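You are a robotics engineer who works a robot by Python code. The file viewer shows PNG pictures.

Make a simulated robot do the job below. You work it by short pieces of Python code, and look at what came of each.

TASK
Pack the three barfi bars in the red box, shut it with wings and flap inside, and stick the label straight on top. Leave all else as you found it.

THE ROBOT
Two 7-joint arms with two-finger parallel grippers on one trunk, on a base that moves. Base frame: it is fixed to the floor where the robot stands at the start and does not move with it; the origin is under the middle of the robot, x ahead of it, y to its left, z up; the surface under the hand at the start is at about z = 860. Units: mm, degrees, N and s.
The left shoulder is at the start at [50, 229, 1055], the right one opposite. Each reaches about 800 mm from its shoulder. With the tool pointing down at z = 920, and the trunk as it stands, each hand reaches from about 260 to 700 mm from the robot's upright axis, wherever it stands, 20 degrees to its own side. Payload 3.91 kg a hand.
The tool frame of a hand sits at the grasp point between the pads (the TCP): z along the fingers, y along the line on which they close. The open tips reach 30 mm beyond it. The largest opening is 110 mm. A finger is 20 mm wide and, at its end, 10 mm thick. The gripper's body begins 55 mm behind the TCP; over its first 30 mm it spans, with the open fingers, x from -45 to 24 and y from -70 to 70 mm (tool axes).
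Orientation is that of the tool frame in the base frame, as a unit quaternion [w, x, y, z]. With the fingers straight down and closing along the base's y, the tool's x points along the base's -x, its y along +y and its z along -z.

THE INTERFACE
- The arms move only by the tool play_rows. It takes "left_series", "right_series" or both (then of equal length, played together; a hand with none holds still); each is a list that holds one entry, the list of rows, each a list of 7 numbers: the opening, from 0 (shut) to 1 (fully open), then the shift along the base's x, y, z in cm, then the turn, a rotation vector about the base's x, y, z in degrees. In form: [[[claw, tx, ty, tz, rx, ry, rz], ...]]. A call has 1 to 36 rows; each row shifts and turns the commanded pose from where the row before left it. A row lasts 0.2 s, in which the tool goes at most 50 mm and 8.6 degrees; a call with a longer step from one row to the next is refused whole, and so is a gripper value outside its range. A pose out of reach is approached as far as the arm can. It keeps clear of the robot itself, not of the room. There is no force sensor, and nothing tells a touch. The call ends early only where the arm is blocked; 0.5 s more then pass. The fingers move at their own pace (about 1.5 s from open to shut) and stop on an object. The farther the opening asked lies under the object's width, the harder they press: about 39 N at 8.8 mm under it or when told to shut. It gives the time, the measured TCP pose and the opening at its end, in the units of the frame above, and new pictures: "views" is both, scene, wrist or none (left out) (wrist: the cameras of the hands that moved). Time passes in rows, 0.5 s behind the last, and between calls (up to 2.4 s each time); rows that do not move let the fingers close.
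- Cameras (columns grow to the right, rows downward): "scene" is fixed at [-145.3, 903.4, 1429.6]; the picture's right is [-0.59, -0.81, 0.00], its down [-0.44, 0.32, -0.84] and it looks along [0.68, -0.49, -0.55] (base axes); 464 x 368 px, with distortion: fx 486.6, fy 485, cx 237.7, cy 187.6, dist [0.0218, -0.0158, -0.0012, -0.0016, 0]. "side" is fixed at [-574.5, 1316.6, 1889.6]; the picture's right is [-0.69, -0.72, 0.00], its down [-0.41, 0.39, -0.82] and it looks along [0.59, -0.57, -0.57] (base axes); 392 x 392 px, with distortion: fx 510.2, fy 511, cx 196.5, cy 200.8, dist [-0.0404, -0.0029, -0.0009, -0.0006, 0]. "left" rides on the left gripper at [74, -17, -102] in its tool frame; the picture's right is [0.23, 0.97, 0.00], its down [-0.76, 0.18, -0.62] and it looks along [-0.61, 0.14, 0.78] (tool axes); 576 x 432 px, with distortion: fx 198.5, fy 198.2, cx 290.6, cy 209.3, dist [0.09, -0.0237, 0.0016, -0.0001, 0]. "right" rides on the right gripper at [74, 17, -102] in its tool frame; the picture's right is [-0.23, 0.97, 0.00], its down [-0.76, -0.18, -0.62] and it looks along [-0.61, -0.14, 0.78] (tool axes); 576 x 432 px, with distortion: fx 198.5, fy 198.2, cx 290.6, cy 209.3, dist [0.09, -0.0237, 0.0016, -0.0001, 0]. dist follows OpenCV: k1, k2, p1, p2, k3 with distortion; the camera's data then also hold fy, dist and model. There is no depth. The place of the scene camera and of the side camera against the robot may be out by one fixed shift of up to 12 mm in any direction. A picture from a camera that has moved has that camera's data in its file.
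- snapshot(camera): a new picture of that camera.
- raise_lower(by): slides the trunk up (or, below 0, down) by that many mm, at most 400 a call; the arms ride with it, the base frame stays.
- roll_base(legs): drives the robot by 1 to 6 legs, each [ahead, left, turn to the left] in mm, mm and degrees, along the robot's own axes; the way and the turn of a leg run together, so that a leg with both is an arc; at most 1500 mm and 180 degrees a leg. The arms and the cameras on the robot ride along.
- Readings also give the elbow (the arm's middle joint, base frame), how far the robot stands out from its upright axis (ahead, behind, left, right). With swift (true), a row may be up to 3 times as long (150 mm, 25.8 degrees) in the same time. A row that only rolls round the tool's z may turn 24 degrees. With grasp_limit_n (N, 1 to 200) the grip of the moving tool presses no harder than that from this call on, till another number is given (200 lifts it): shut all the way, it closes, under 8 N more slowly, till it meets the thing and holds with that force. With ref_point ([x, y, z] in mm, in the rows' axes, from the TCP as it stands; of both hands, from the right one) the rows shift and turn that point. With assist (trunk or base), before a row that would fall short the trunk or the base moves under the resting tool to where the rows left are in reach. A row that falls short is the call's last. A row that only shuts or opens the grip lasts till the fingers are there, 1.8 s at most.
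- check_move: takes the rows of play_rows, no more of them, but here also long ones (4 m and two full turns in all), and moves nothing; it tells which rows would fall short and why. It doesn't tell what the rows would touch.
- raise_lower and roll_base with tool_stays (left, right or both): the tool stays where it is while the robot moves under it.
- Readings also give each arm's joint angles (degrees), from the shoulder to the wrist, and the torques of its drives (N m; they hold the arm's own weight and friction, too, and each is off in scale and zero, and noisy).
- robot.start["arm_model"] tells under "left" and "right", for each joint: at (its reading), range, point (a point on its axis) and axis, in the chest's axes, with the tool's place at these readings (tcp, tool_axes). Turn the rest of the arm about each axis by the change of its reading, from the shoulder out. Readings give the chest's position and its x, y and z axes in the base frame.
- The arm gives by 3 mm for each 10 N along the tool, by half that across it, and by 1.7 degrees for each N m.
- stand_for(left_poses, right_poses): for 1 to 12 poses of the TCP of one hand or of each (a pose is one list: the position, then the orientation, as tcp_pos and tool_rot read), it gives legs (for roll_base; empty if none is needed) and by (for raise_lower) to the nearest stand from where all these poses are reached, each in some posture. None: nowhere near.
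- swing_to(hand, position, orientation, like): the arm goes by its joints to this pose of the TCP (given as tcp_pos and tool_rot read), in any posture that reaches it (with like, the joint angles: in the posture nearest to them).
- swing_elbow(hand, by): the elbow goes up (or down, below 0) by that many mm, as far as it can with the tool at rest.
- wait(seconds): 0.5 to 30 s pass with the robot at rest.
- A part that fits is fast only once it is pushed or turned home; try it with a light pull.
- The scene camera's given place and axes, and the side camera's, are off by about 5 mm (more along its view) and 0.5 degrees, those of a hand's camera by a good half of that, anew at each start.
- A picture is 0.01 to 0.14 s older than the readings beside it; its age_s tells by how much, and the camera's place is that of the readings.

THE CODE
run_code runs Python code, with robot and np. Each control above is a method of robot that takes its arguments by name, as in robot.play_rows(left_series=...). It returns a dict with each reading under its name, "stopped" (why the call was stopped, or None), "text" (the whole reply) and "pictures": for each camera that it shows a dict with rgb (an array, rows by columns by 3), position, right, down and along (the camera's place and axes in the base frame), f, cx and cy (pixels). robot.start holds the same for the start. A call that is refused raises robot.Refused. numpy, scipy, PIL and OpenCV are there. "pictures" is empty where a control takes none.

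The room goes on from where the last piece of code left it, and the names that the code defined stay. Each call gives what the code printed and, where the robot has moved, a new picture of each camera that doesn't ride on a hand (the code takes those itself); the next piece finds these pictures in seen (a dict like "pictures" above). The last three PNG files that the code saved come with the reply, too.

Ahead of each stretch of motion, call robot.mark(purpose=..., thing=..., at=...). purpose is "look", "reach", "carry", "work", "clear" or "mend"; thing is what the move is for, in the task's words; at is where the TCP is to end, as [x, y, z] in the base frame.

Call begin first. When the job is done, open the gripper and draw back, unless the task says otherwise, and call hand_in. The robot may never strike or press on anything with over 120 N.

Request:
begin()

```text
The code runs in /workdir/runs/start0.
clock: 0.0
left_tcp_pos: [322.5, 264.8, 1075.2]
left_tool_rot: [0.0, 0.0, 1.0, 0.0]
left_opening: 110.1
left_joint angles: [-10.8, 127.4, 38.7, 118.7, -46.6, 90.8, -134.4]
left_joint torques: [6.21, 5.34, 4.69, -3.11, 0.07, 0.05, 0.05]
left_elbow: [101.3, 468.6, 1248.0]
right_tcp_pos: [351.5, -18.8, 1077.1]
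right_tool_rot: [0.0, 0.0, 1.0, 0.0]
right_opening: 109.6
right_joint angles: [109.8, 16.8, -72.4, 99.6, -66.2, 108.5, -90.2]
right_joint torques: [12.31, 0.0, 5.46, -3.21, 0.06, -0.13, 0.13]
right_elbow: [335.5, -300.3, 1163.3]
trunk travel left (down, up): [-275.0, 228.0]
robot x, y, heading: [-2.0, -4.5, -0.2]
stands out: [406.0, 295.0, 542.0, 360.0]
chest position: [-1.3, 0.7, 1054.6]
chest axes: [[1.0, 0.0, 0.0], [0.0, 1.0, 0.0], [0.0, 0.0, 1.0]]
at 0 s; pictures: scene, side
```

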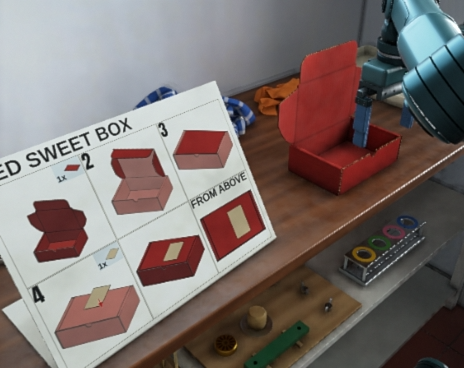

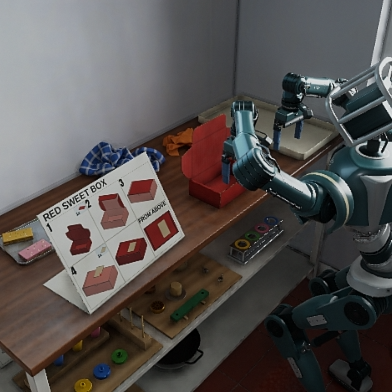

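```python
from PIL import Image
import cv2, json
print(robot.start.keys())
def save(p,name,scale=2,crop=None):
    im=Image.fromarray(p['rgb'])
    if crop: im=im.crop(crop)
    im=im.resize((int(im.width*scale),int(im.height*scale)),Image.LANCZOS)
    im.save(name)
P={}
for c in ['scene','side','left','right']:
    r=robot.snapshot(camera=c)
    P[c]=r['pictures'][c]
    print(c,{k:v for k,v in P[c].items() if k!='rgb'})
save(P['left'],'left.png');save(P['right'],'right.png');save(P['scene'],'scene.png',3)
print(robot.start['arm_model'])
```

```text
dict_keys(['stopped', 'text', 'clock', 'left_tcp_pos', 'left_tool_rot', 'left_opening', 'left_joint angles', 'left_joint torques', 'left_elbow', 'right_tcp_pos', 'right_tool_rot', 'right_opening', 'right_joint angles', 'right_joint torques', 'right_elbow', 'trunk travel left (down, up)', 'robot x, y, heading', 'stands out', 'chest position', 'chest axes', 'pictures', 'arm_model'])
scene {'position': array([-145.3,  903.4, 1429.6]), 'right': array([-0.5888, -0.8083,  0.    ]), 'down': array([-0.4433,  0.3229, -0.8362]), 'along': array([ 0.6759, -0.4923, -0.5484]), 'f': 486.6, 'cx': 237.7, 'cy': 187.6, 'fy': 485.0, 'dist': array([ 0.0218, -0.0158, -0.0012, -0.0016,  0.    ]), 'model': 'radial', 'age_s': 0.094}
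side {'position': array([-574.5, 1316.6, 1889.6]), 'right': array([-0.692 , -0.7219,  0.    ]), 'down': array([-0.4089,  0.392 , -0.8241]), 'along': array([ 0.5949, -0.5703, -0.5665]), 'f': 510.2, 'cx': 196.5, 'cy': 200.8, 'fy': 511.0, 'dist': array([-0.0404, -0.0029, -0.0009, -0.0006,  0.    ]), 'model': 'radial', 'age_s': 0.084}
left {'position': array([ 249.4,  247.2, 1177.8]), 'right': array([-2.281e-01,  9.736e-01, -5.000e-04]), 'down': array([0.7612, 0.1787, 0.6234]), 'along': array([ 0.607 ,  0.1417, -0.782 ]), 'f': 198.5, 'cx': 290.6, 'cy': 209.3, 'fy': 198.2, 'dist': array([ 0.09  , -0.0237,  0.0016, -0.0001,  0.    ]), 'model': 'radial', 'age_s': 0.096}
right {'position': array([ 278. ,   -2.4, 1177.5]), 'right': array([2.278e-01, 9.738e-01, 4.000e-04]), 'down': array([ 0.7616, -0.1784,  0.623 ]), 'along': array([ 0.6066, -0.1416, -0.7823]), 'f': 198.5, 'cx': 290.6, 'cy': 209.3, 'fy': 198.2, 'dist': array([ 0.09  , -0.0237,  0.0016, -0.0001,  0.    ]), 'model': 'radial', 'age_s': 0.082}
{'left': {'at': [-10.77, 127.42, 38.68, 118.69, -46.55, 90.76, -134.39], 'range': [[-66.0, 170.0], [-23.0, 147.0], [-147.0, 147.0], [2.0, 144.0], [-164.0, 164.0], [-115.0, 115.0], [-172.0, 172.0]], 'point': [[50.0, 164.6, 0.0], [50.0, 229.0, 0.0], [60.6, 302.9, 55.5], [102.4, 467.6, 191.9], [179.8, 409.3, 206.9], [322.5, 263.6, 209.6], [322.5, 263.6, 154.6]], 'axis': [[0.0, -1.0, 0.0], [0.9824, 0.0, -0.1869], [-0.1136, -0.7942, -0.5969], [0.4981, 0.4743, -0.7259], [-0.6996, 0.7144, -0.0132], [0.7145, 0.6996, 0.0], [0.0, -0.0001, 1.0]], 'slides': [False, False, False, False, False, False, False], 'tcp': [322.5, 263.6, 19.6], 'tool_axes': [[-1.0, -0.0001, 0.0], [-0.0001, 1.0, 0.0001], [0.0, 0.0001, -1.0]]}, 'right': {'at': [109.8, 16.76, -72.42, 99.58, -66.21, 108.51, -90.21], 'range':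 [[-66.0, 170.0], [-23.0, 147.0], [-147.0, 147.0], [2.0, 144.0], [-164.0, 164.0], [-115.0, 115.0], [-172.0, 172.0]], 'point': [[50.0, -164.6, 0.0], [50.0, -229.0, 0.0], [133.8, -255.8, 30.2], [332.4, -300.1, 108.1], [351.1, -211.8, 146.3], [352.0, -18.4, 211.2], [352.0, -18.3, 156.2]], 'axis': [[0.0, -1.0, 0.0], [0.3387, 0.0, -0.9409], [0.9009, -0.2884, 0.3243], [-0.4048, -0.2893, 0.8674], [0.0042, 0.948, 0.3181], [-1.0, 0.0045, -0.0002], [0.0002, 0.0008, -1.0]], 'slides': [False, False, False, False, False, False, False], 'tcp': [352.0, -18.2, 21.2], 'tool_axes': [[-1.0, 0.0008, -0.0002], [0.0008, 1.0, 0.0008], [0.0002, 0.0008, -1.0]]}}
at 0 s; pictures: left.png, right.png, scene.png
```

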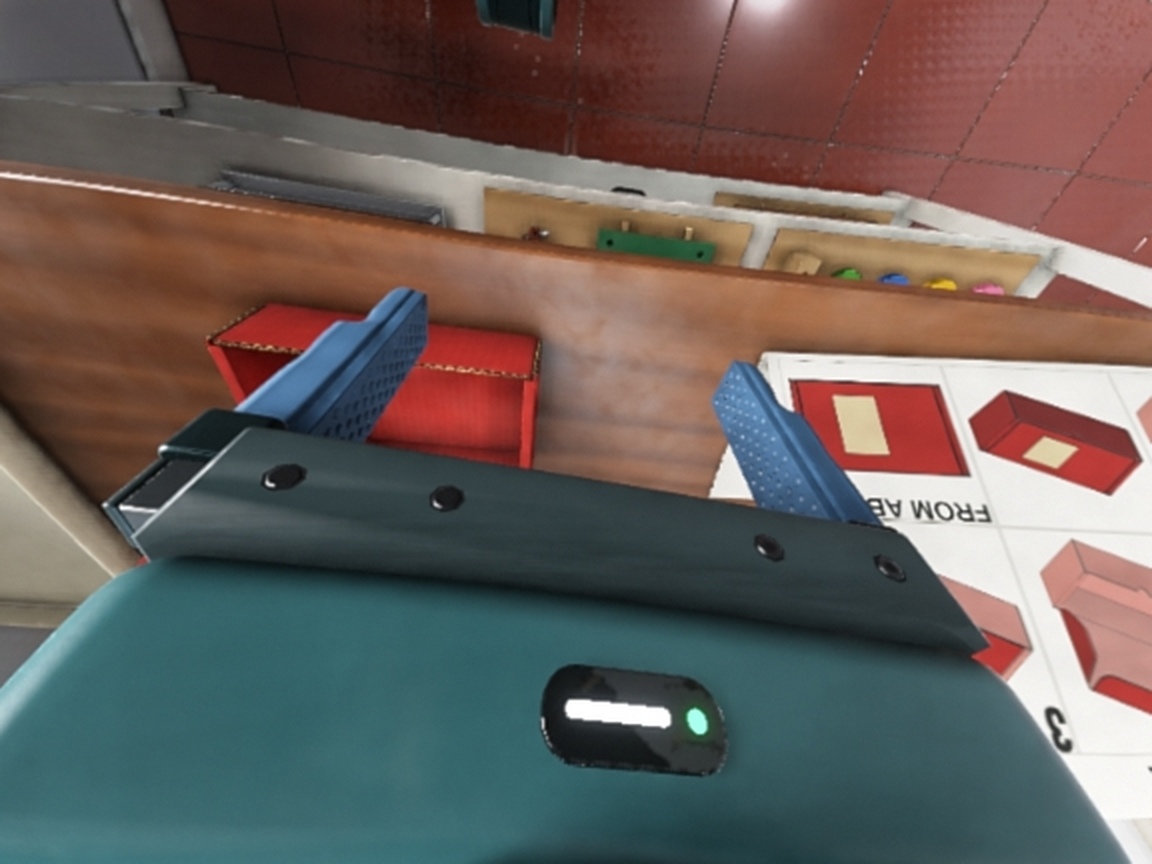

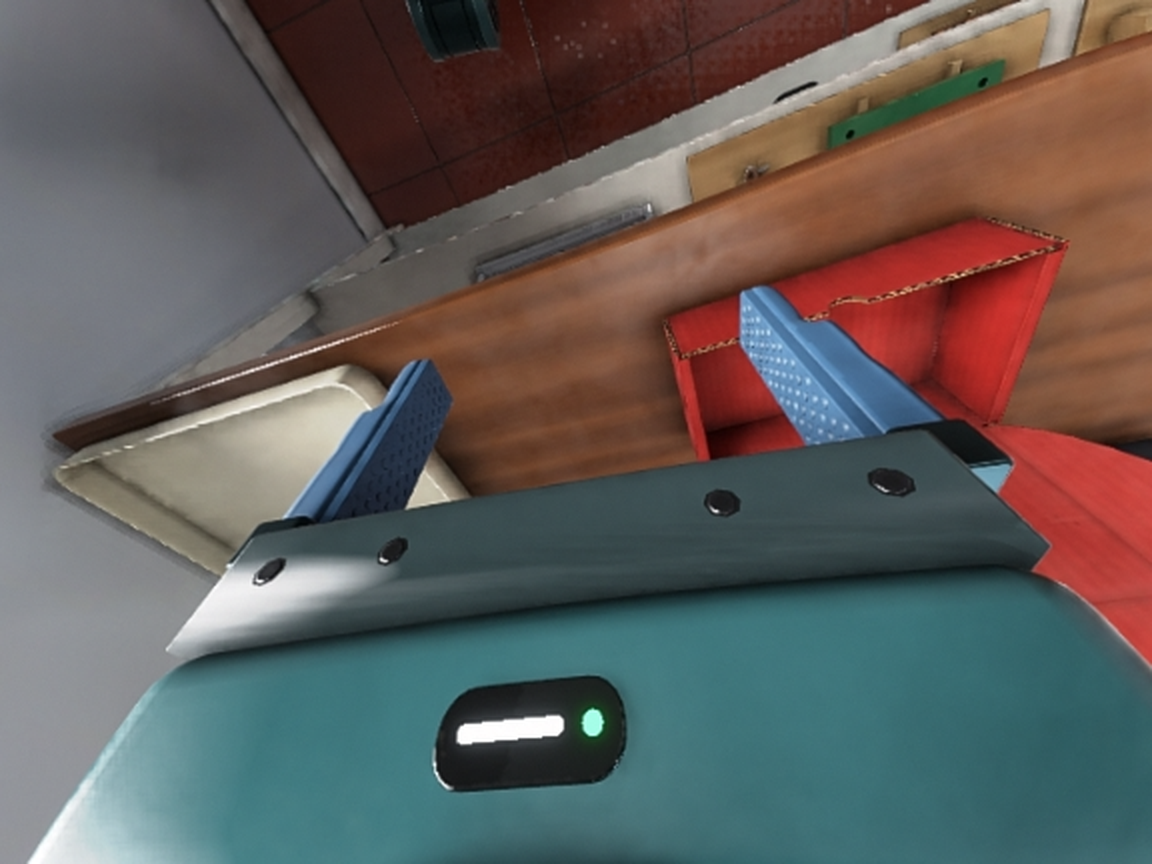

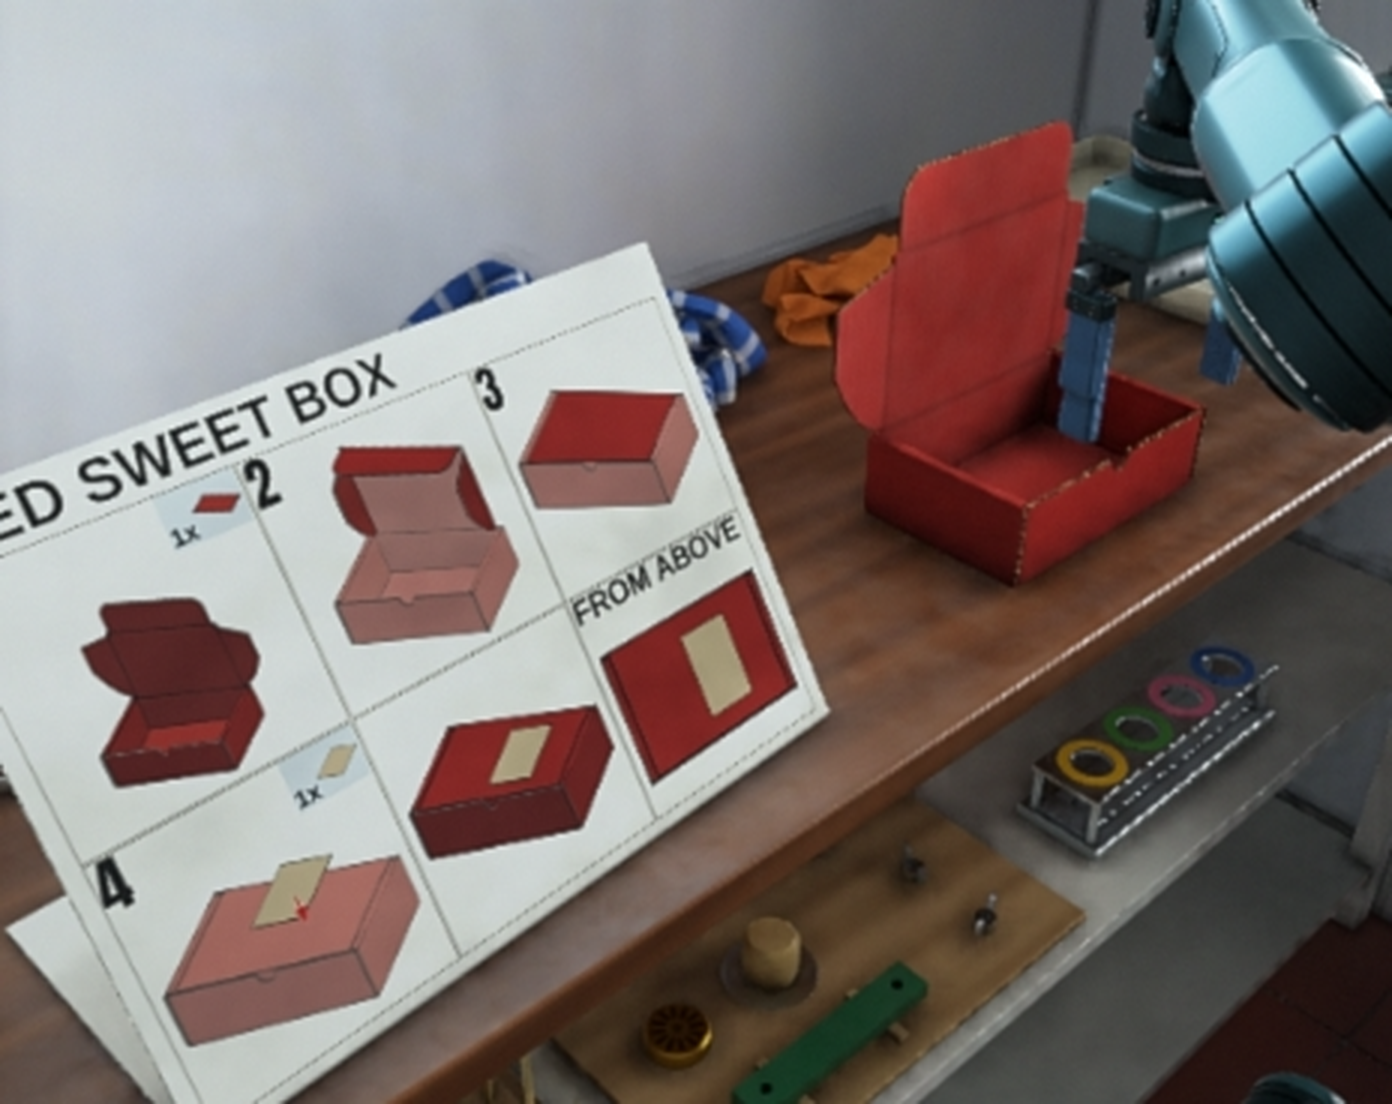

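```python
save(P['side'],'side.png',3.5)
save(P['side'],'side_c.png',8,(0,130,200,300))
save(P['side'],'side_d.png',7,(150,70,350,240))
```

```text
at 0 s; pictures: side.png, side_c.png, side_d.png
```

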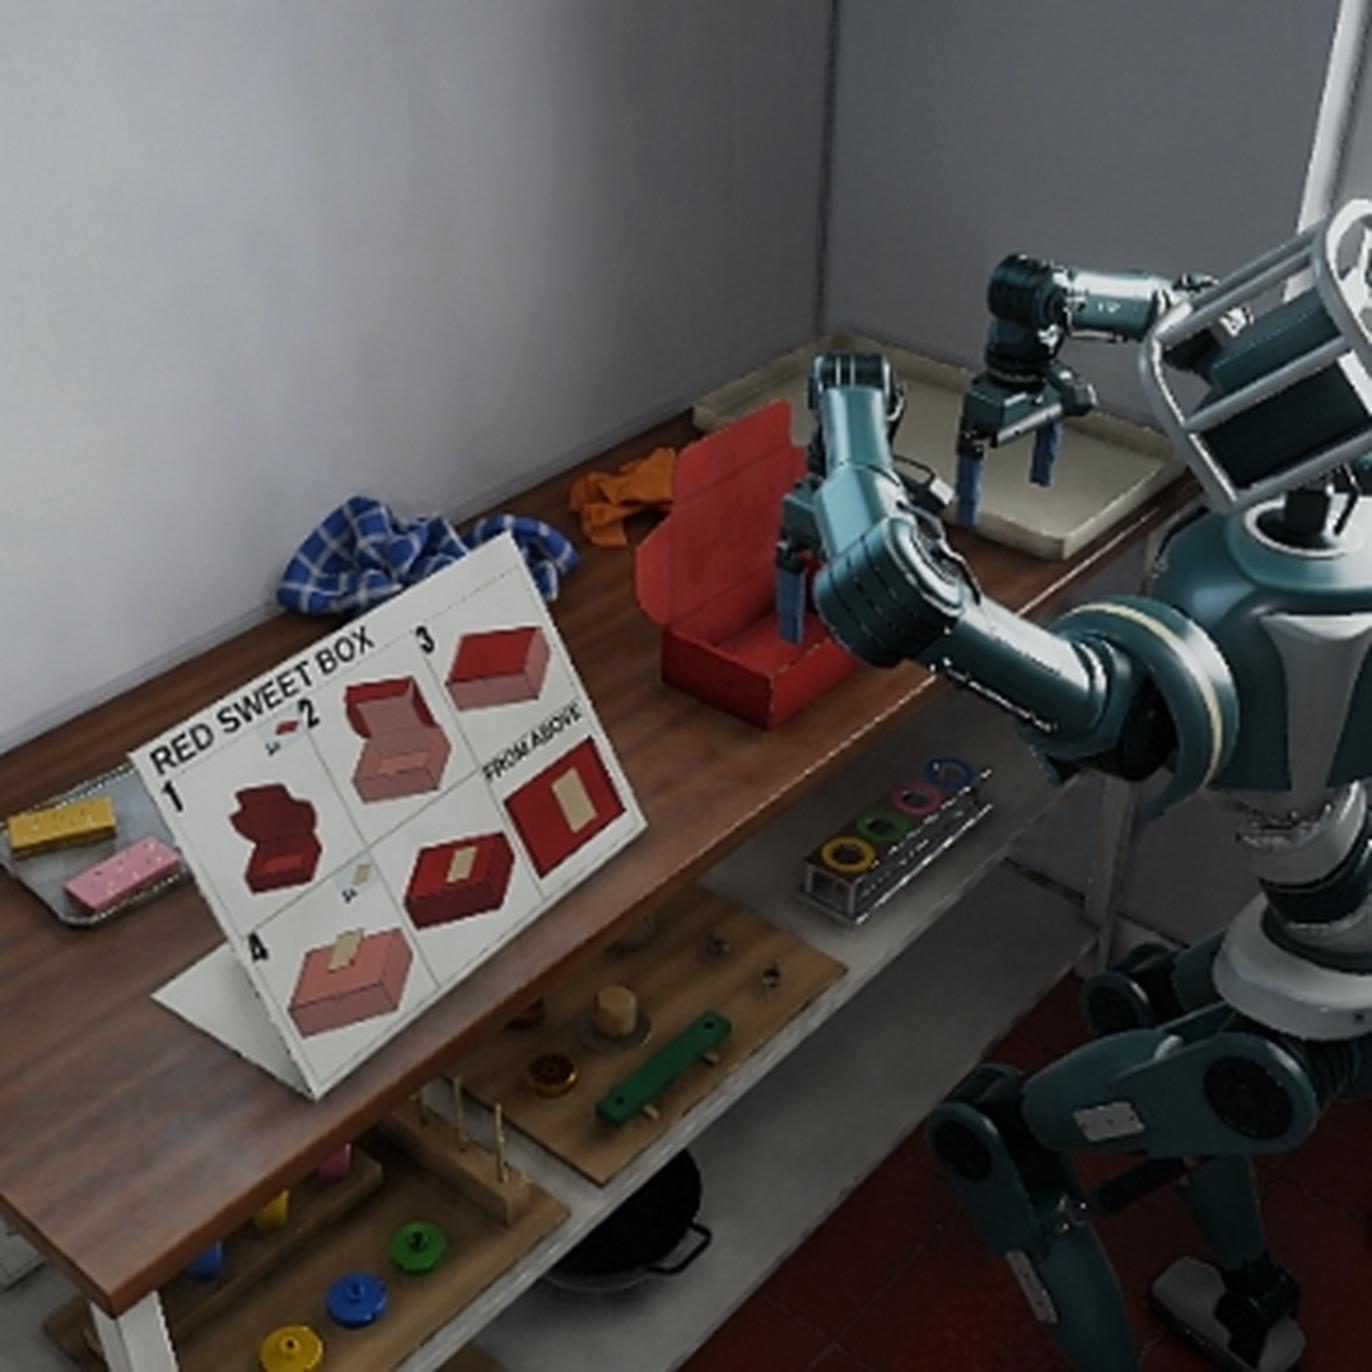

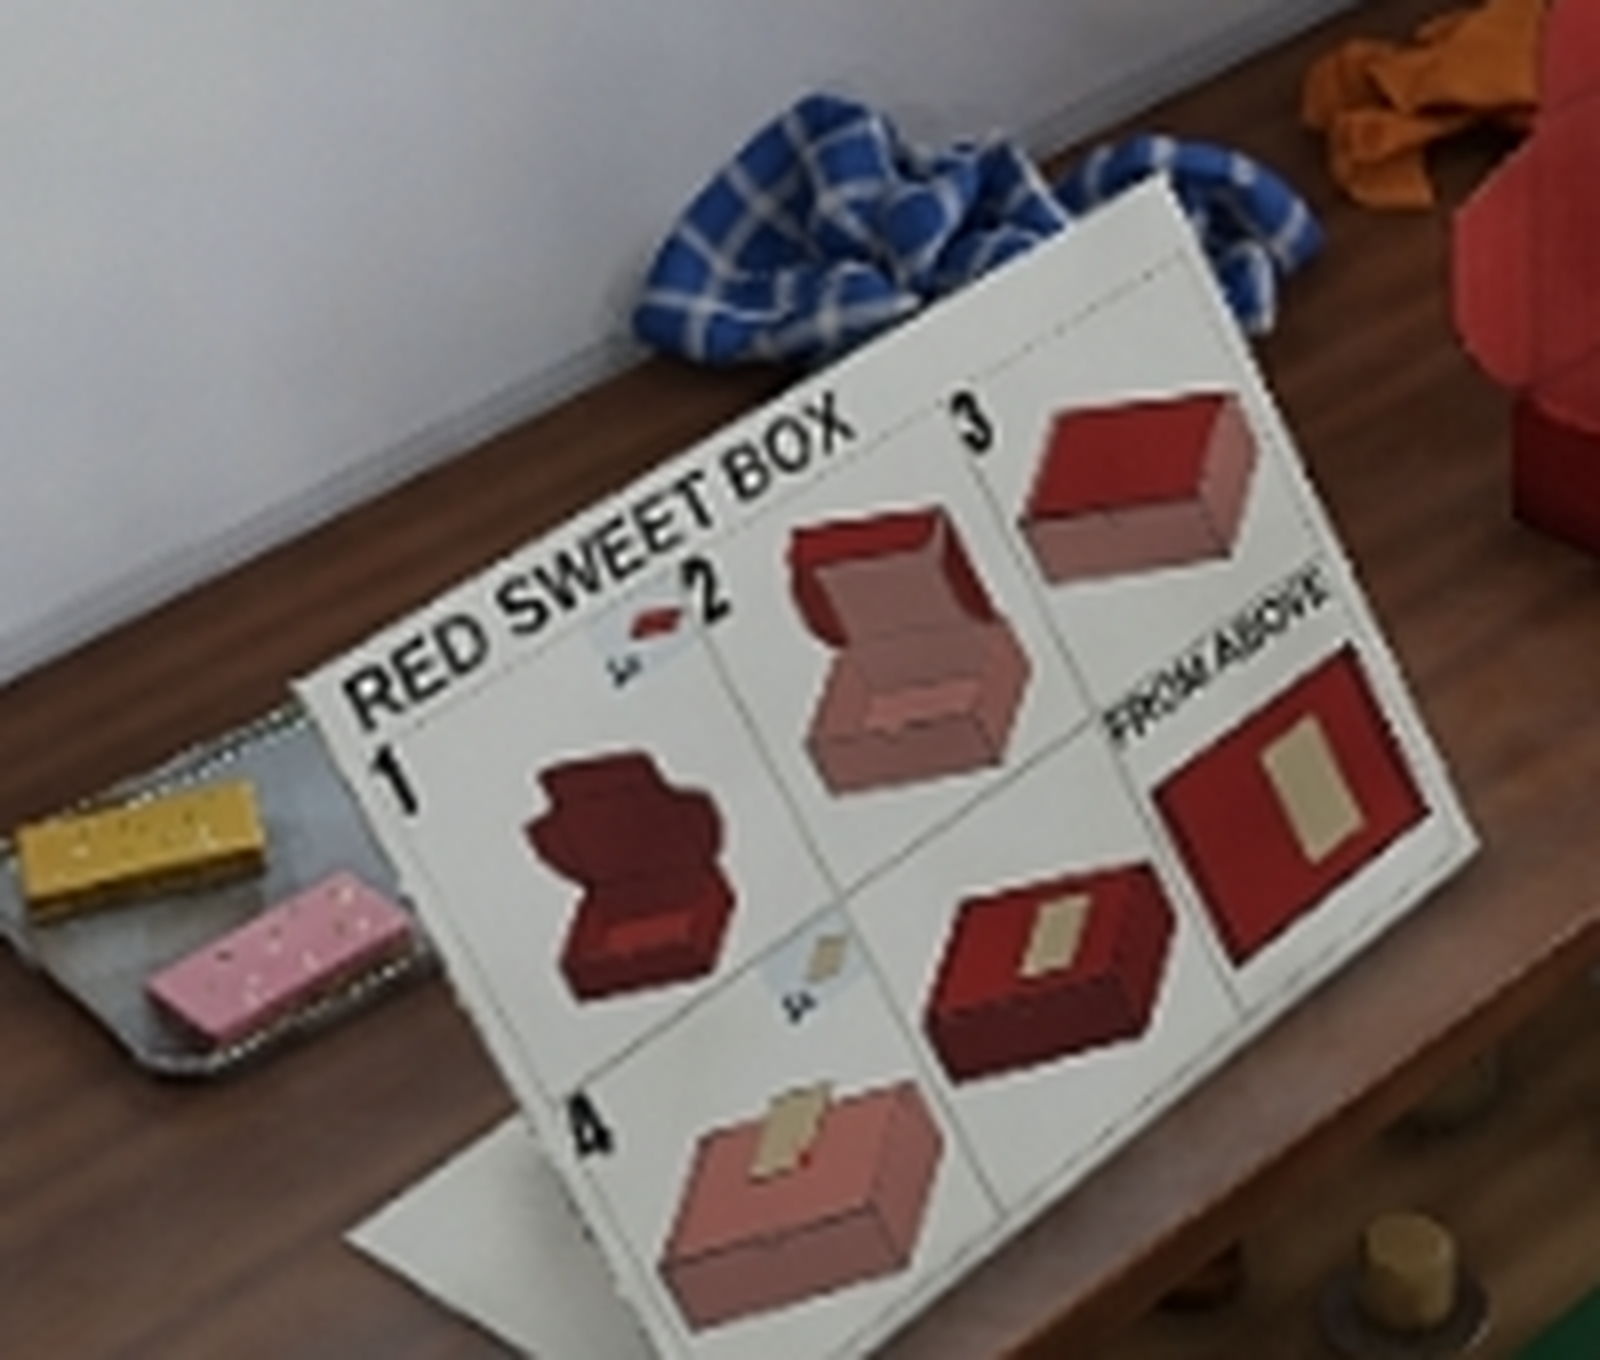

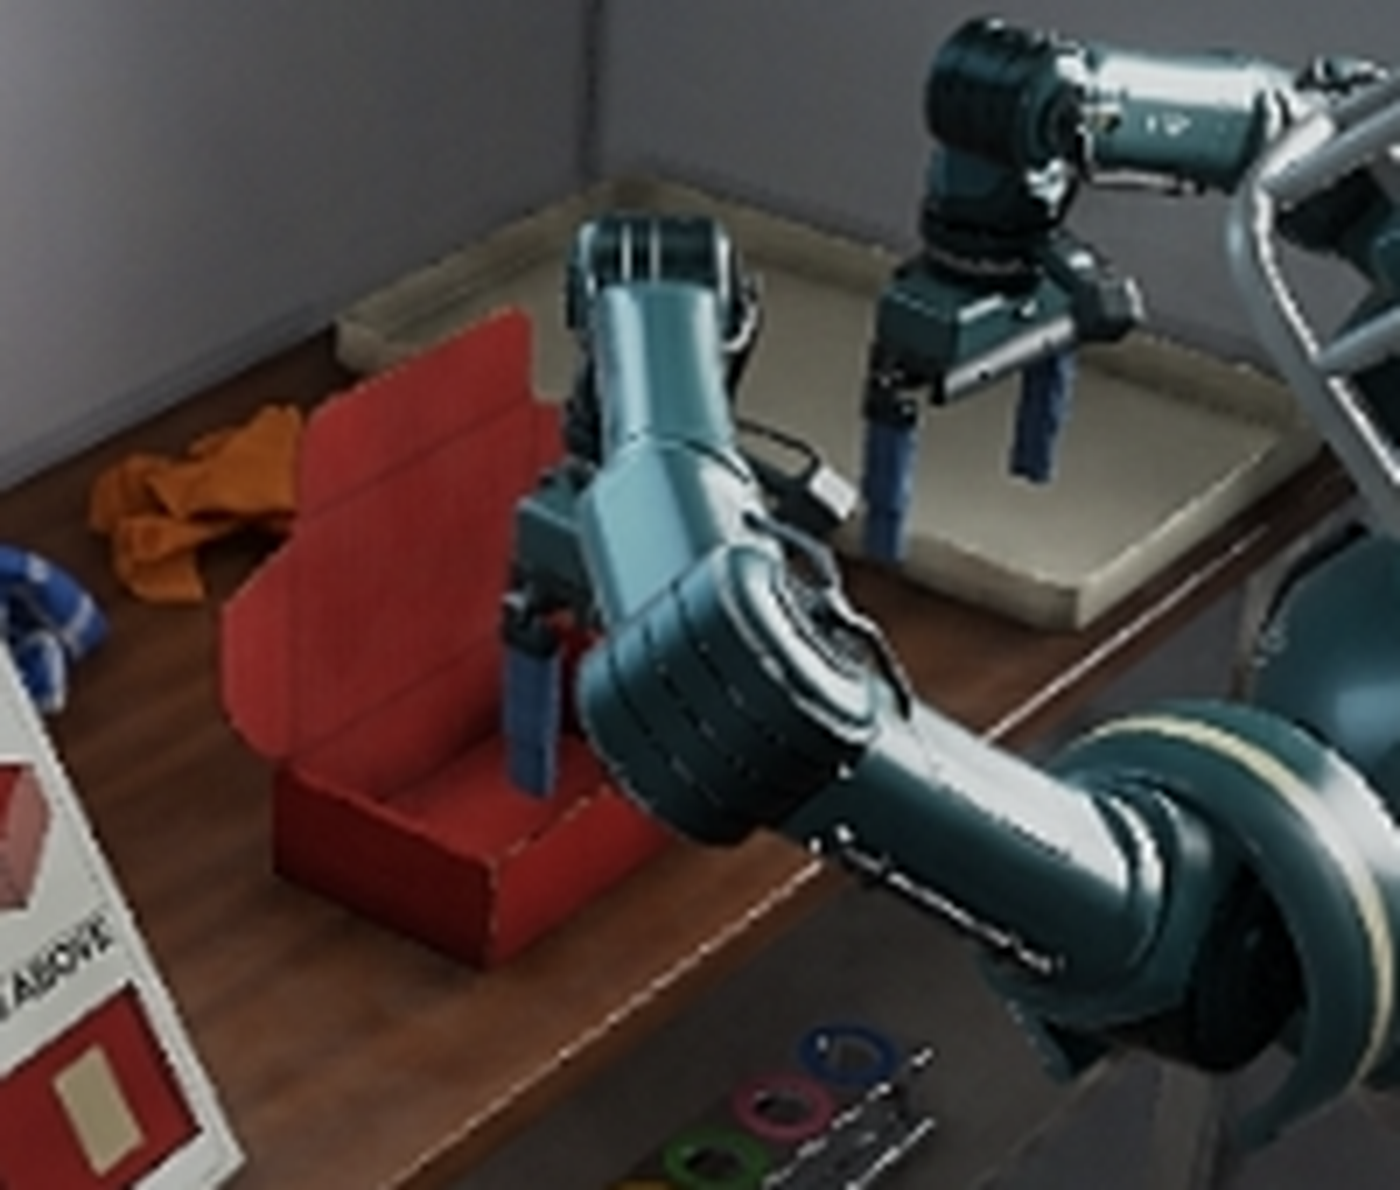

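```python
from scipy.spatial.transform import Rotation as Rot
from scipy.optimize import least_squares
np.set_printoptions(precision=1,suppress=True,linewidth=150)
def K(p): return np.array([[p['f'],0,p['cx']],[0,p['fy'],p['cy']],[0,0,1.]])
def Rc(p): return np.array([p['right'],p['down'],p['along']])
def ray(p,uv):
    n=cv2.undistortPointsIter(np.array([[uv]],float),K(p),np.array(p['dist'],float),None,None,(cv2.TERM_CRITERIA_COUNT|cv2.TERM_CRITERIA_EPS,100,1e-9))[0,0]
    d=Rc(p).T@np.array([n[0],n[1],1]); return d/np.linalg.norm(d)
def onz(p,uv,z):
    d=ray(p,uv);o=np.array(p['position']);return o+d*(z-o[2])/d[2]
def onplane(p,uv,p0,n):
    d=ray(p,uv);o=np.array(p['position']);return o+d*((np.array(p0)-o)@n)/(d@n)
def proj(p,X):
    X=np.atleast_2d(np.array(X,float));c=(X-p['position'])@Rc(p).T
    uv,_=cv2.projectPoints(c,np.zeros(3),np.zeros(3),K(p),np.array(p['dist'],float));return uv[:,0]
def tri(*obs):
    A=np.zeros((3,3));b=np.zeros(3)
    for p,uv in obs:
        d=ray(p,uv);M=np.eye(3)-np.outer(d,d);A+=M;b+=M@p['position']
    X=np.linalg.solve(A,b)
    return X,[np.round(proj(p,X)[0]-uv,1).tolist() for p,uv in obs]
def s(u,v,k,o=(0,0)): return np.array([u/k+o[0]-.5,v/k+o[1]-.5])
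sc,sd,L,R=P['scene'],P['side'],P['left'],P['right']
print('box FL top',tri((sc,s(1026,507,3)),(sd,s(492,864,7,(150,70))),(L,s(537,376,2)),(R,s(1067,243,2))))
print('box FL bot',tri((sc,s(1016,584,3)),(sd,s(488,968,7,(150,70))),(L,s(541,338,2)),(R,s(990,218,2))))
print('box FR top',tri((sc,s(1204,408,3)),(L,s(208,342,2)),(R,s(680,357,2))))
print('box FR bot',tri((sc,s(1194,474,3)),(L,s(265,305,2)),(R,s(666,318,2))))
print('box BL top',tri((sc,s(868,433,3)),(sd,s(275,765,7,(150,70))),(R,s(1000,424,2))))
print('box BL bot',tri((sc,s(865,512,3)),(sd,s(274,871,7,(150,70)))))
print('card TR',tri((sc,s(645,242,3)),(sd,s(1164,174,8,(0,130)))))
print('card BR',tri((sc,s(829,712,3)),(sd,s(1481,846,8,(0,130))),(L,s(763,352,2))))
for n,uv in dict(cardBL=s(315,1099,3.5),cardback=s(151,995,3.5),tablecorner=s(115,1290,3.5),trayc=s(70,922,3.5),wall=s(0,755,3.5),wall2=s(690,410,3.5)).items(): print(n,onz(sd,uv,860))
for n,uv in dict(y1=s(15,828,8,(0,130)),y2=s(250,782,8,(0,130)),y3=s(265,840,8,(0,130)),y4=s(27,897,8,(0,130)),p1=s(145,985,8,(0,130)),p2=s(350,870,8,(0,130)),p3=s(412,918,8,(0,130)),p4=s(210,1035,8,(0,130))).items(): print(n,onz(sd,uv,880))
print(onz(sd,s(290,683,8,(0,130)),1100))
print('dark',onz(R,s(1130,448,2),870))
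save(R,'a.png',8,(470,170,576,300))
save(sc,'b.png',7,(265,30,420,205))
```

```text
box FL top (array([411.9, 249.9, 926. ]), [[-3.9, 0.7], [2.3, -0.2], [-0.5, -0.2], [1.8, 0.7]])
box FL bot (array([411.5, 250.4, 865.7]), [[-3.9, 0.1], [2.4, -0.5], [1.0, -0.1], [-0.8, 0.2]])
box FR top (array([432.4,  33.6, 928. ]), [[-1.5, -0.2], [-2.9, -2.5], [0.5, 0.2]])
box FR bot (array([429.2,  34.2, 871.5]), [[-1.7, 0.3], [-3.9, -2.7], [1.1, 0.5]])
box BL top (array([552.4, 264.8, 925.7]), [[-2.9, 0.8], [2.0, -0.1], [0.6, 1.0]])
box BL bot (array([534. , 282. , 876.6]), [[-3.6, -0.4], [2.2, 0.1]])
card TR (array([ 551.8,  453.5, 1112.3]), [[-3.2, 1.5], [1.7, -0.9]])
card BR (array([383.2, 441.2, 863. ]), [[-4.2, -0.4], [2.4, -0.0], [-0.1, -0.1]])
cardBL [318.9 860.9 860. ]
cardback [509.  894.2 860. ]
tablecorner [ 265.4 1063.2  860. ]
trayc [638.4 899.1 860. ]
wall [912.2 830.  860. ]
wall2 [1008.3 -201.7  860. ]
y1 [787.9 879.8 880. ]
y2 [749.7 795.7 880. ]
y3 [711.  810.3 880. ]
y4 [743.4 896.7 880. ]
p1 [662.2 888.5 880. ]
p2 [670.4 795.3 880. ]
p3 [627.1 793.  880. ]
p4 [618.7 884.6 880. ]
[ 500.5  872.9 1100. ]
dark [669.7 448.1 870. ]
at 0 s; pictures: a.png, b.png
```

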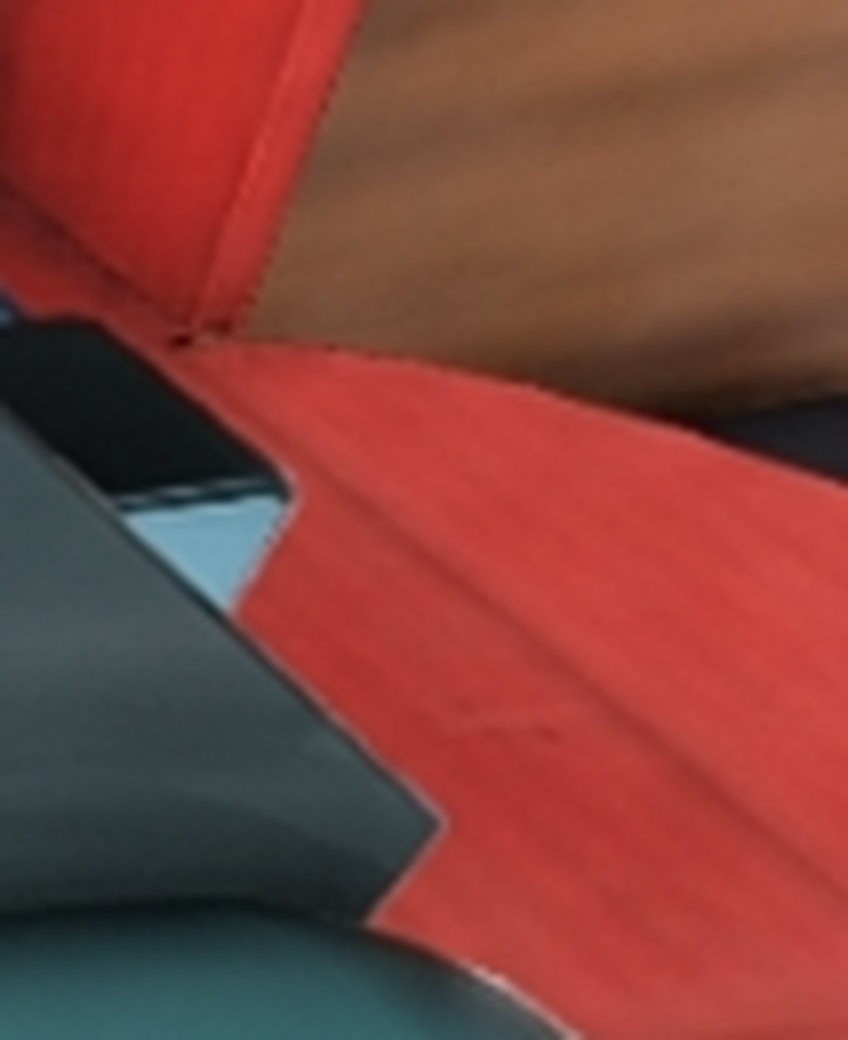

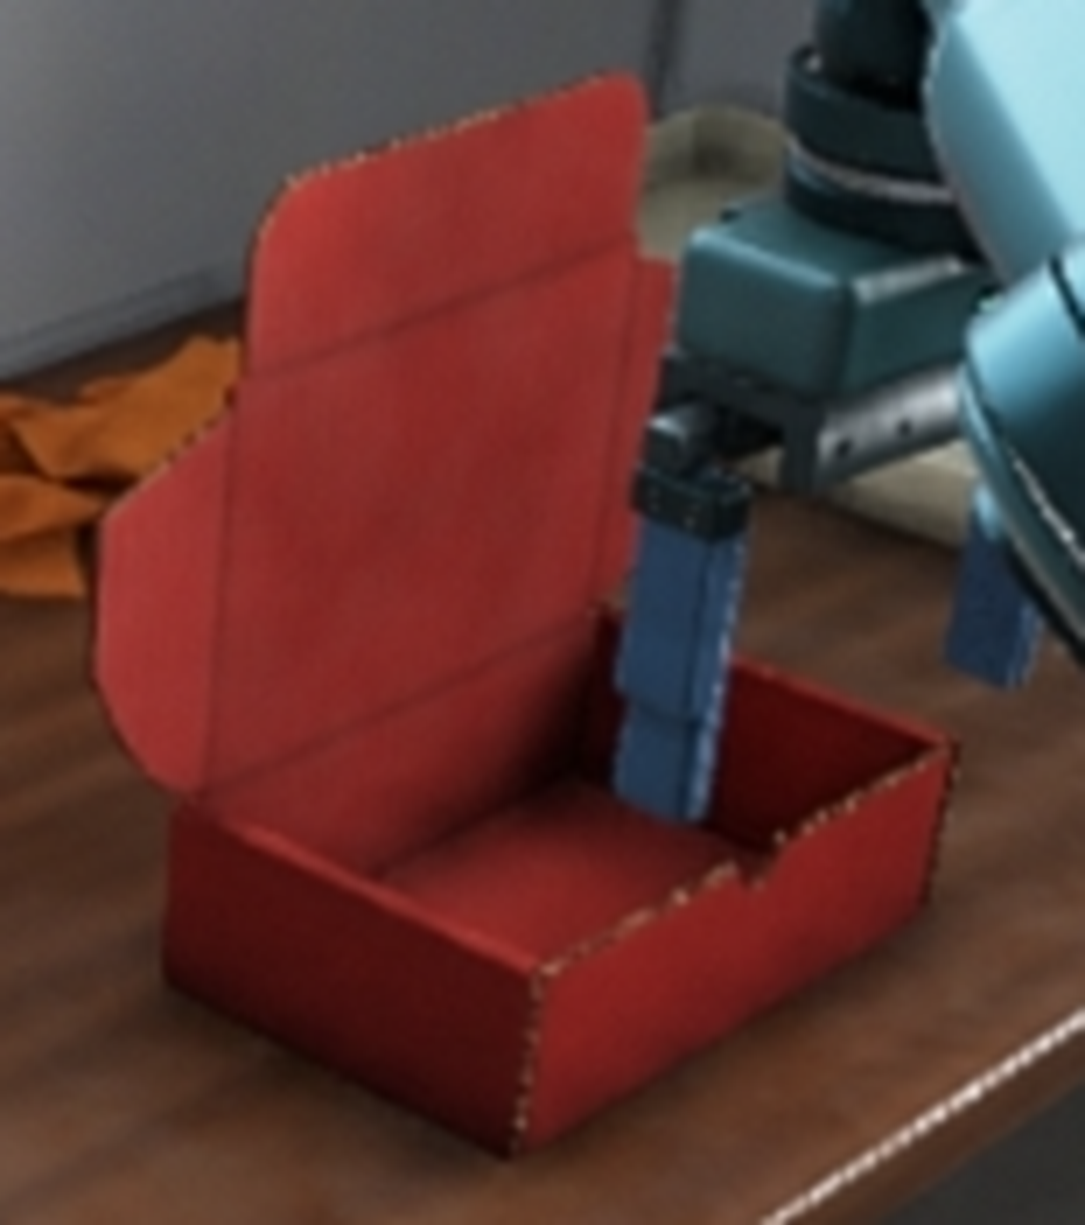

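```python
for uv in [(0,178),(300,212),(600,262),(900,303),(1150,330)]: print('L edge',onz(L,s(*uv,2),863))
for uv in [(60,440),(400,322),(700,215),(1150,45)]: print('R edge',onz(R,s(*uv,2),863))
for uv in [(115,1290),(400,1085),(700,858),(950,668),(0,1190)]: print('sd edge',onz(sd,s(*uv,3.5),863))
def Rdown(yaw,tilt=0,tdir=None):
    R0=Rot.from_quat([0,1,0,0])
    return Rot.from_euler('z',yaw,degrees=True)*Rot.from_euler('y',-tilt,degrees=True)*R0
def q(Rr):
    x,y,z,w=Rr.as_quat();return [float(w),float(x),float(y),float(z)]
def fromq(qq): return Rot.from_quat([qq[1],qq[2],qq[3],qq[0]])
for poses in ([[748,845,895]+q(Rdown(-110))],[[645,840,895]+q(Rdown(-90))],[[748,845,895]+q(Rdown(-110)),[645,840,895]+q(Rdown(-90))]):
    try:
        r=robot.stand_for(left_poses=poses);print(r['text'])
    except Exception as e: print(e)
# rectify card
pts=np.float32([s(793,381,2),s(940,385,2),s(970,475,2),s(806,470,2)])
save(L,'a.png',10,(385,170,500,250))
save(sc,'b.png',12,(185,160,280,270))
save(L,'c.png',5,(330,60,576,200))
```

```text
L edge [ 384.  -107.6  863. ]
L edge [359.1  72.6 863. ]
L edge [340.7 282.3 863. ]
L edge [321.2 521.6 863. ]
L edge [299.5 725.3 863. ]
R edge [ 429.8 -558.3  863. ]
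R edge [ 386.  -183.1  863. ]
R edge [360.9  63.6 863. ]
R edge [333.7 308.  863. ]
sd edge [ 263.  1063.9  863. ]
sd edge [283. 806. 863.]
sd edge [320.8 445.2 863. ]
sd edge [363.5  39.6 863. ]
sd edge [ 400.2 1081.4  863. ]
legs: [[0.0, 675.0, 0.0], [0.0, 0.0, -60.0]]
by: 0.0
legs: [[0.0, 600.0, 0.0], [0.0, 0.0, -30.0]]
by: 0.0
legs: [[0.0, 675.0, 0.0], [0.0, 0.0, -60.0]]
by: 0.0
at 0 s; pictures: scene, side, a.png, b.png, c.png
```

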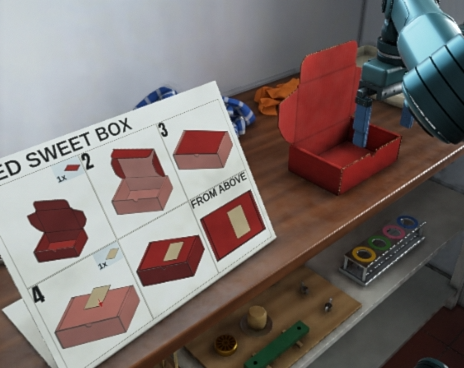

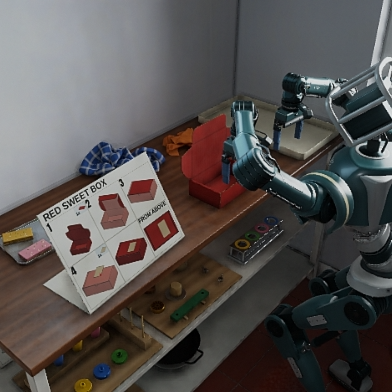

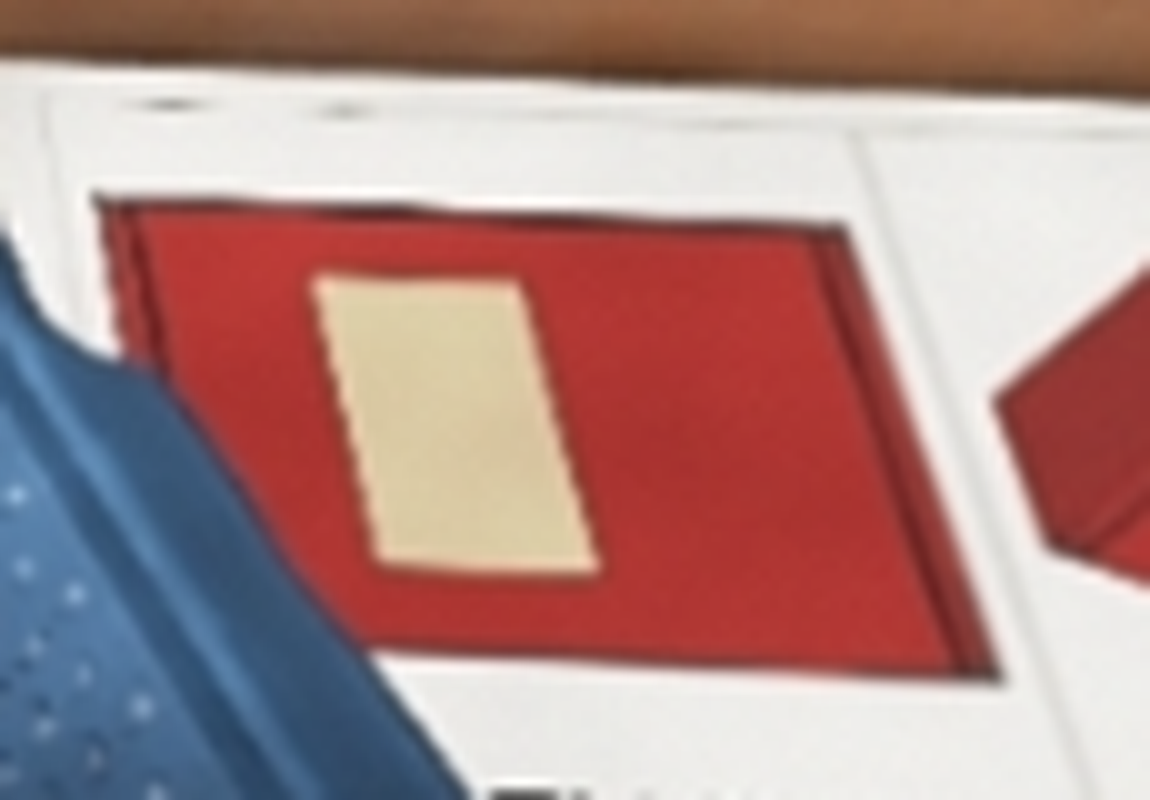

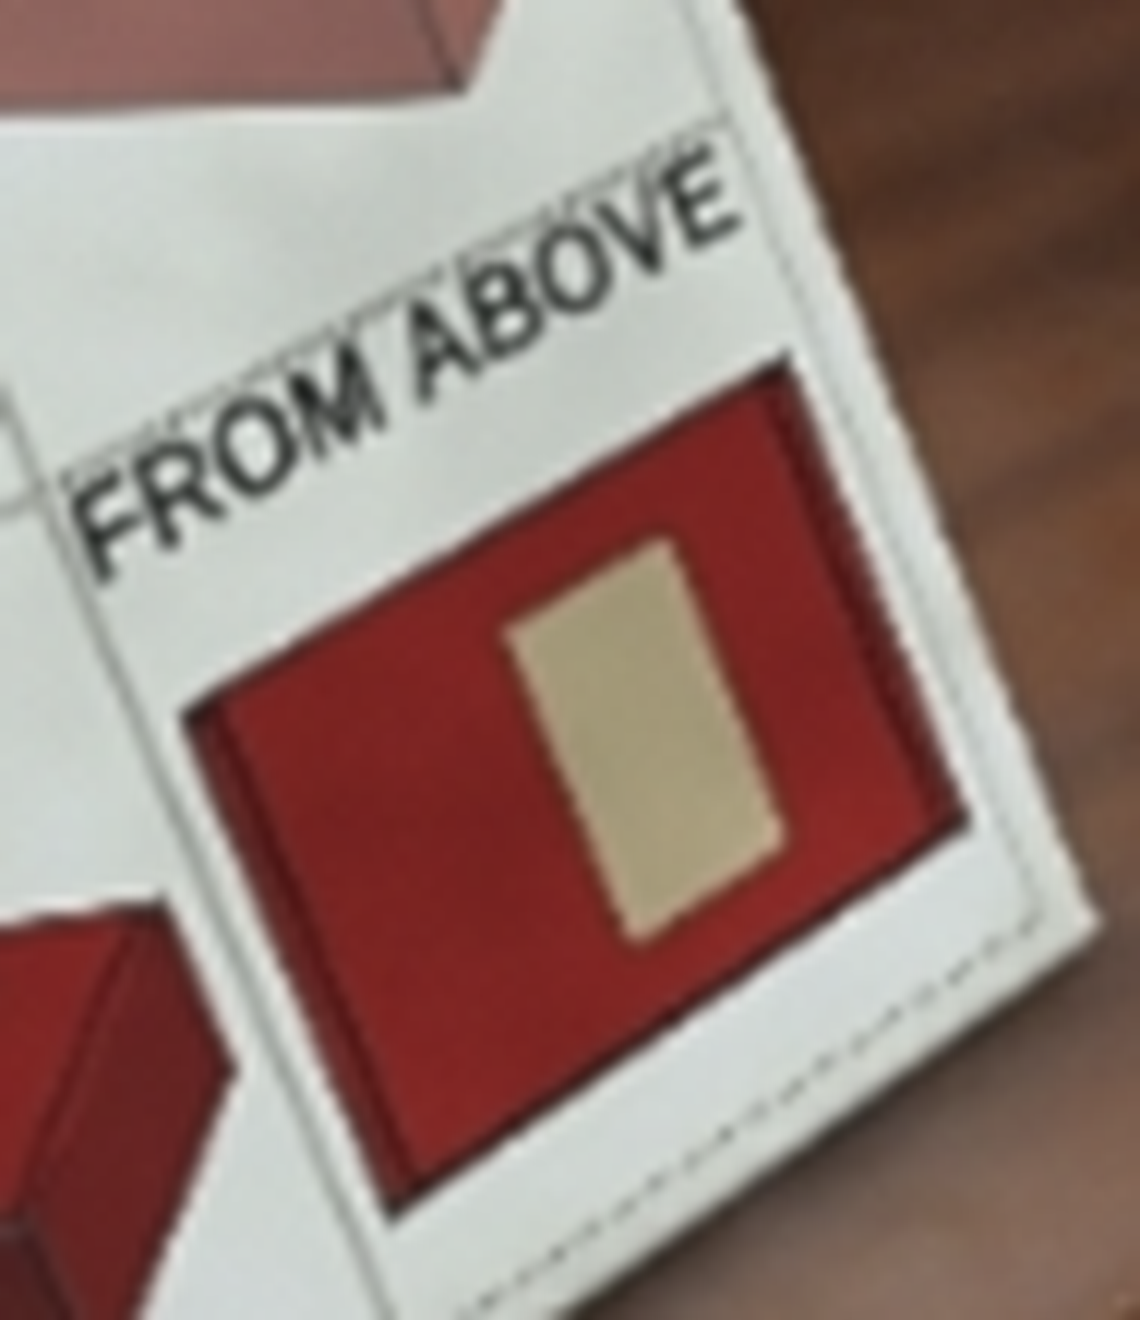

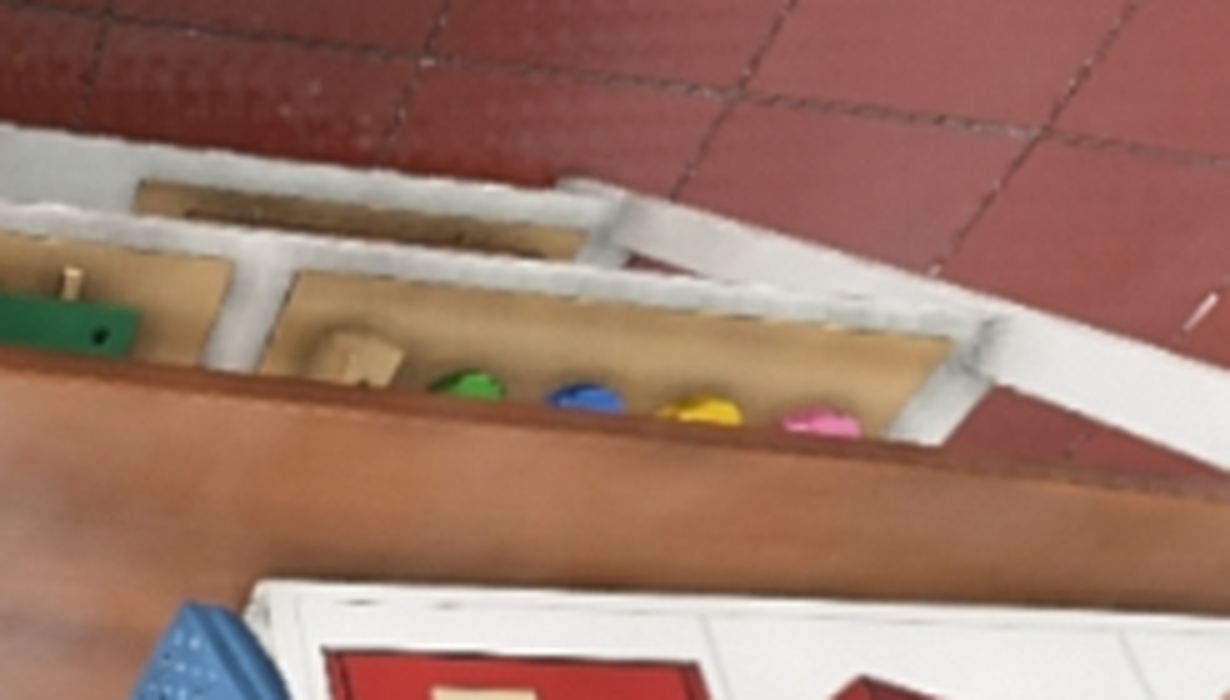

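```python
def und(p,uv):
    d=Rc(p)@ray(p,uv);return d[:2]/d[2]
o=(185,160)
src=np.float32([und(sc,s(*uv,12,o)) for uv in [(180,712),(790,352),(972,825),(390,1225)]])
H=cv2.getPerspectiveTransform(src,np.float32([[-108.5,70.5],[108.5,70.5],[108.5,-70.5],[-108.5,-70.5]]))
print(cv2.perspectiveTransform(np.float32([[und(sc,s(*uv,12,o)) for uv in [(500,628),(668,535),(790,840),(633,950),(222,692),(760,372)]]]),H))
AM=robot.start['arm_model']
def fk(hand,qd):
    m=AM[hand];Rm=np.eye(3);t=np.zeros(3);pts=[]
    for i in range(7):
        p=np.array(m['point'][i]);a=np.array(m['axis'][i]);a=a/np.linalg.norm(a)
        pts.append(Rm@p+t)
        Ri=Rot.from_rotvec(a*np.radians(qd[i]-m['at'][i])).as_matrix()
        t=Rm@(p-Ri@p)+t;Rm=Rm@Ri
    return Rm@np.array(m['tcp'])+t, Rm@np.array(m['tool_axes']).T, np.array(pts)
for h in ['left','right']:
    print(fk(h,[0]*7))
# card plane
TR=np.array([551.8,453.5,1112.3]);BR=np.array([383.2,441.2,863.]);BL=onz(sd,s(315,1099,3.5),863)
n=np.cross(TR-BR,BL-BR);n/=np.linalg.norm(n);print(n,BL,onplane(sd,s(290,683,8,(0,130)),BR,n))
for uv in [(763,352),(1150,367),(712,495)]: print(onz(L,s(*uv,2),863),onplane(L,s(*uv,2),BR,n))
print(robot.start['text'])
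```

```text
[[[-11.8  46.6]
  [ 48.5  44.5]
  [ 49.4 -44.9]
  [-10.4 -46. ]
  [-95.3  69.5]
  [ 96.5  70. ]]]
(array([  50.,  229., -800.]), array([[-1., -0., -0.],
       [-0.,  1., -0.],
       [ 0., -0., -1.]]), array([[  50. ,  164.6,    0. ],
       [  50. ,  229. ,    0. ],
       [  50. ,  229. ,  -93. ],
       [  70. ,  229. , -310. ],
       [  50.1,  229. , -406. ],
       [  50. ,  229. , -610. ],
       [  50. ,  229. , -665. ]]))
(array([  49.9, -228.9, -799.9]), array([[-1.,  0., -0.],
       [ 0.,  1.,  0.],
       [ 0.,  0., -1.]]), array([[  50. , -164.6,    0. ],
       [  50. , -229. ,    0. ],
       [  50. , -229. ,  -93. ],
       [  70. , -229. , -310. ],
       [  50. , -229. , -405.9],
       [  50. , -228.9, -609.9],
       [  49.9, -228.9, -664.9]]))
[-0.8 -0.1  0.6] [316.3 862.2 863. ] [ 484.   879.7 1112.1]
[383.3 441.4 863. ] [383.3 441.3 863.1]
[326.6 760.7 863. ] [327.8 768.8 858. ]
[569.4 478.9 863. ] [461.9 401.1 968.7]
clock: 0.0
left_tcp_pos: [322.5, 264.8, 1075.2]
left_tool_rot: [0.0, 0.0, 1.0, 0.0]
left_opening: 110.1
left_joint angles: [-10.8, 127.4, 38.7, 118.7, -46.6, 90.8, -134.4]
left_joint torques: [6.21, 5.34, 4.69, -3.11, 0.07, 0.05, 0.05]
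left_elbow: [101.3, 468.6, 1248.0]
right_tcp_pos: [351.5, -18.8, 1077.1]
right_tool_rot: [0.0, 0.0, 1.0, 0.0]
right_opening: 109.6
right_joint angles: [109.8, 16.8, -72.4, 99.6, -66.2, 108.5, -90.2]
right_joint torques: [12.31, 0.0, 5.46, -3.21, 0.06, -0.13, 0.13]
right_elbow: [335.5, -300.3, 1163.3]
trunk travel left (down, up): [-275.0, 228.0]
robot x, y, heading: [-2.0, -4.5, -0.2]
stands out: [406.0, 295.0, 542.0, 360.0]
chest position: [-1.3, 0.7, 1054.6]
chest axes: [[1.0, 0.0, 0.0], [0.0, 1.0, 0.0], [0.0, 0.0, 1.0]]
at 0 s; pictures: none, as the robot has not moved
```

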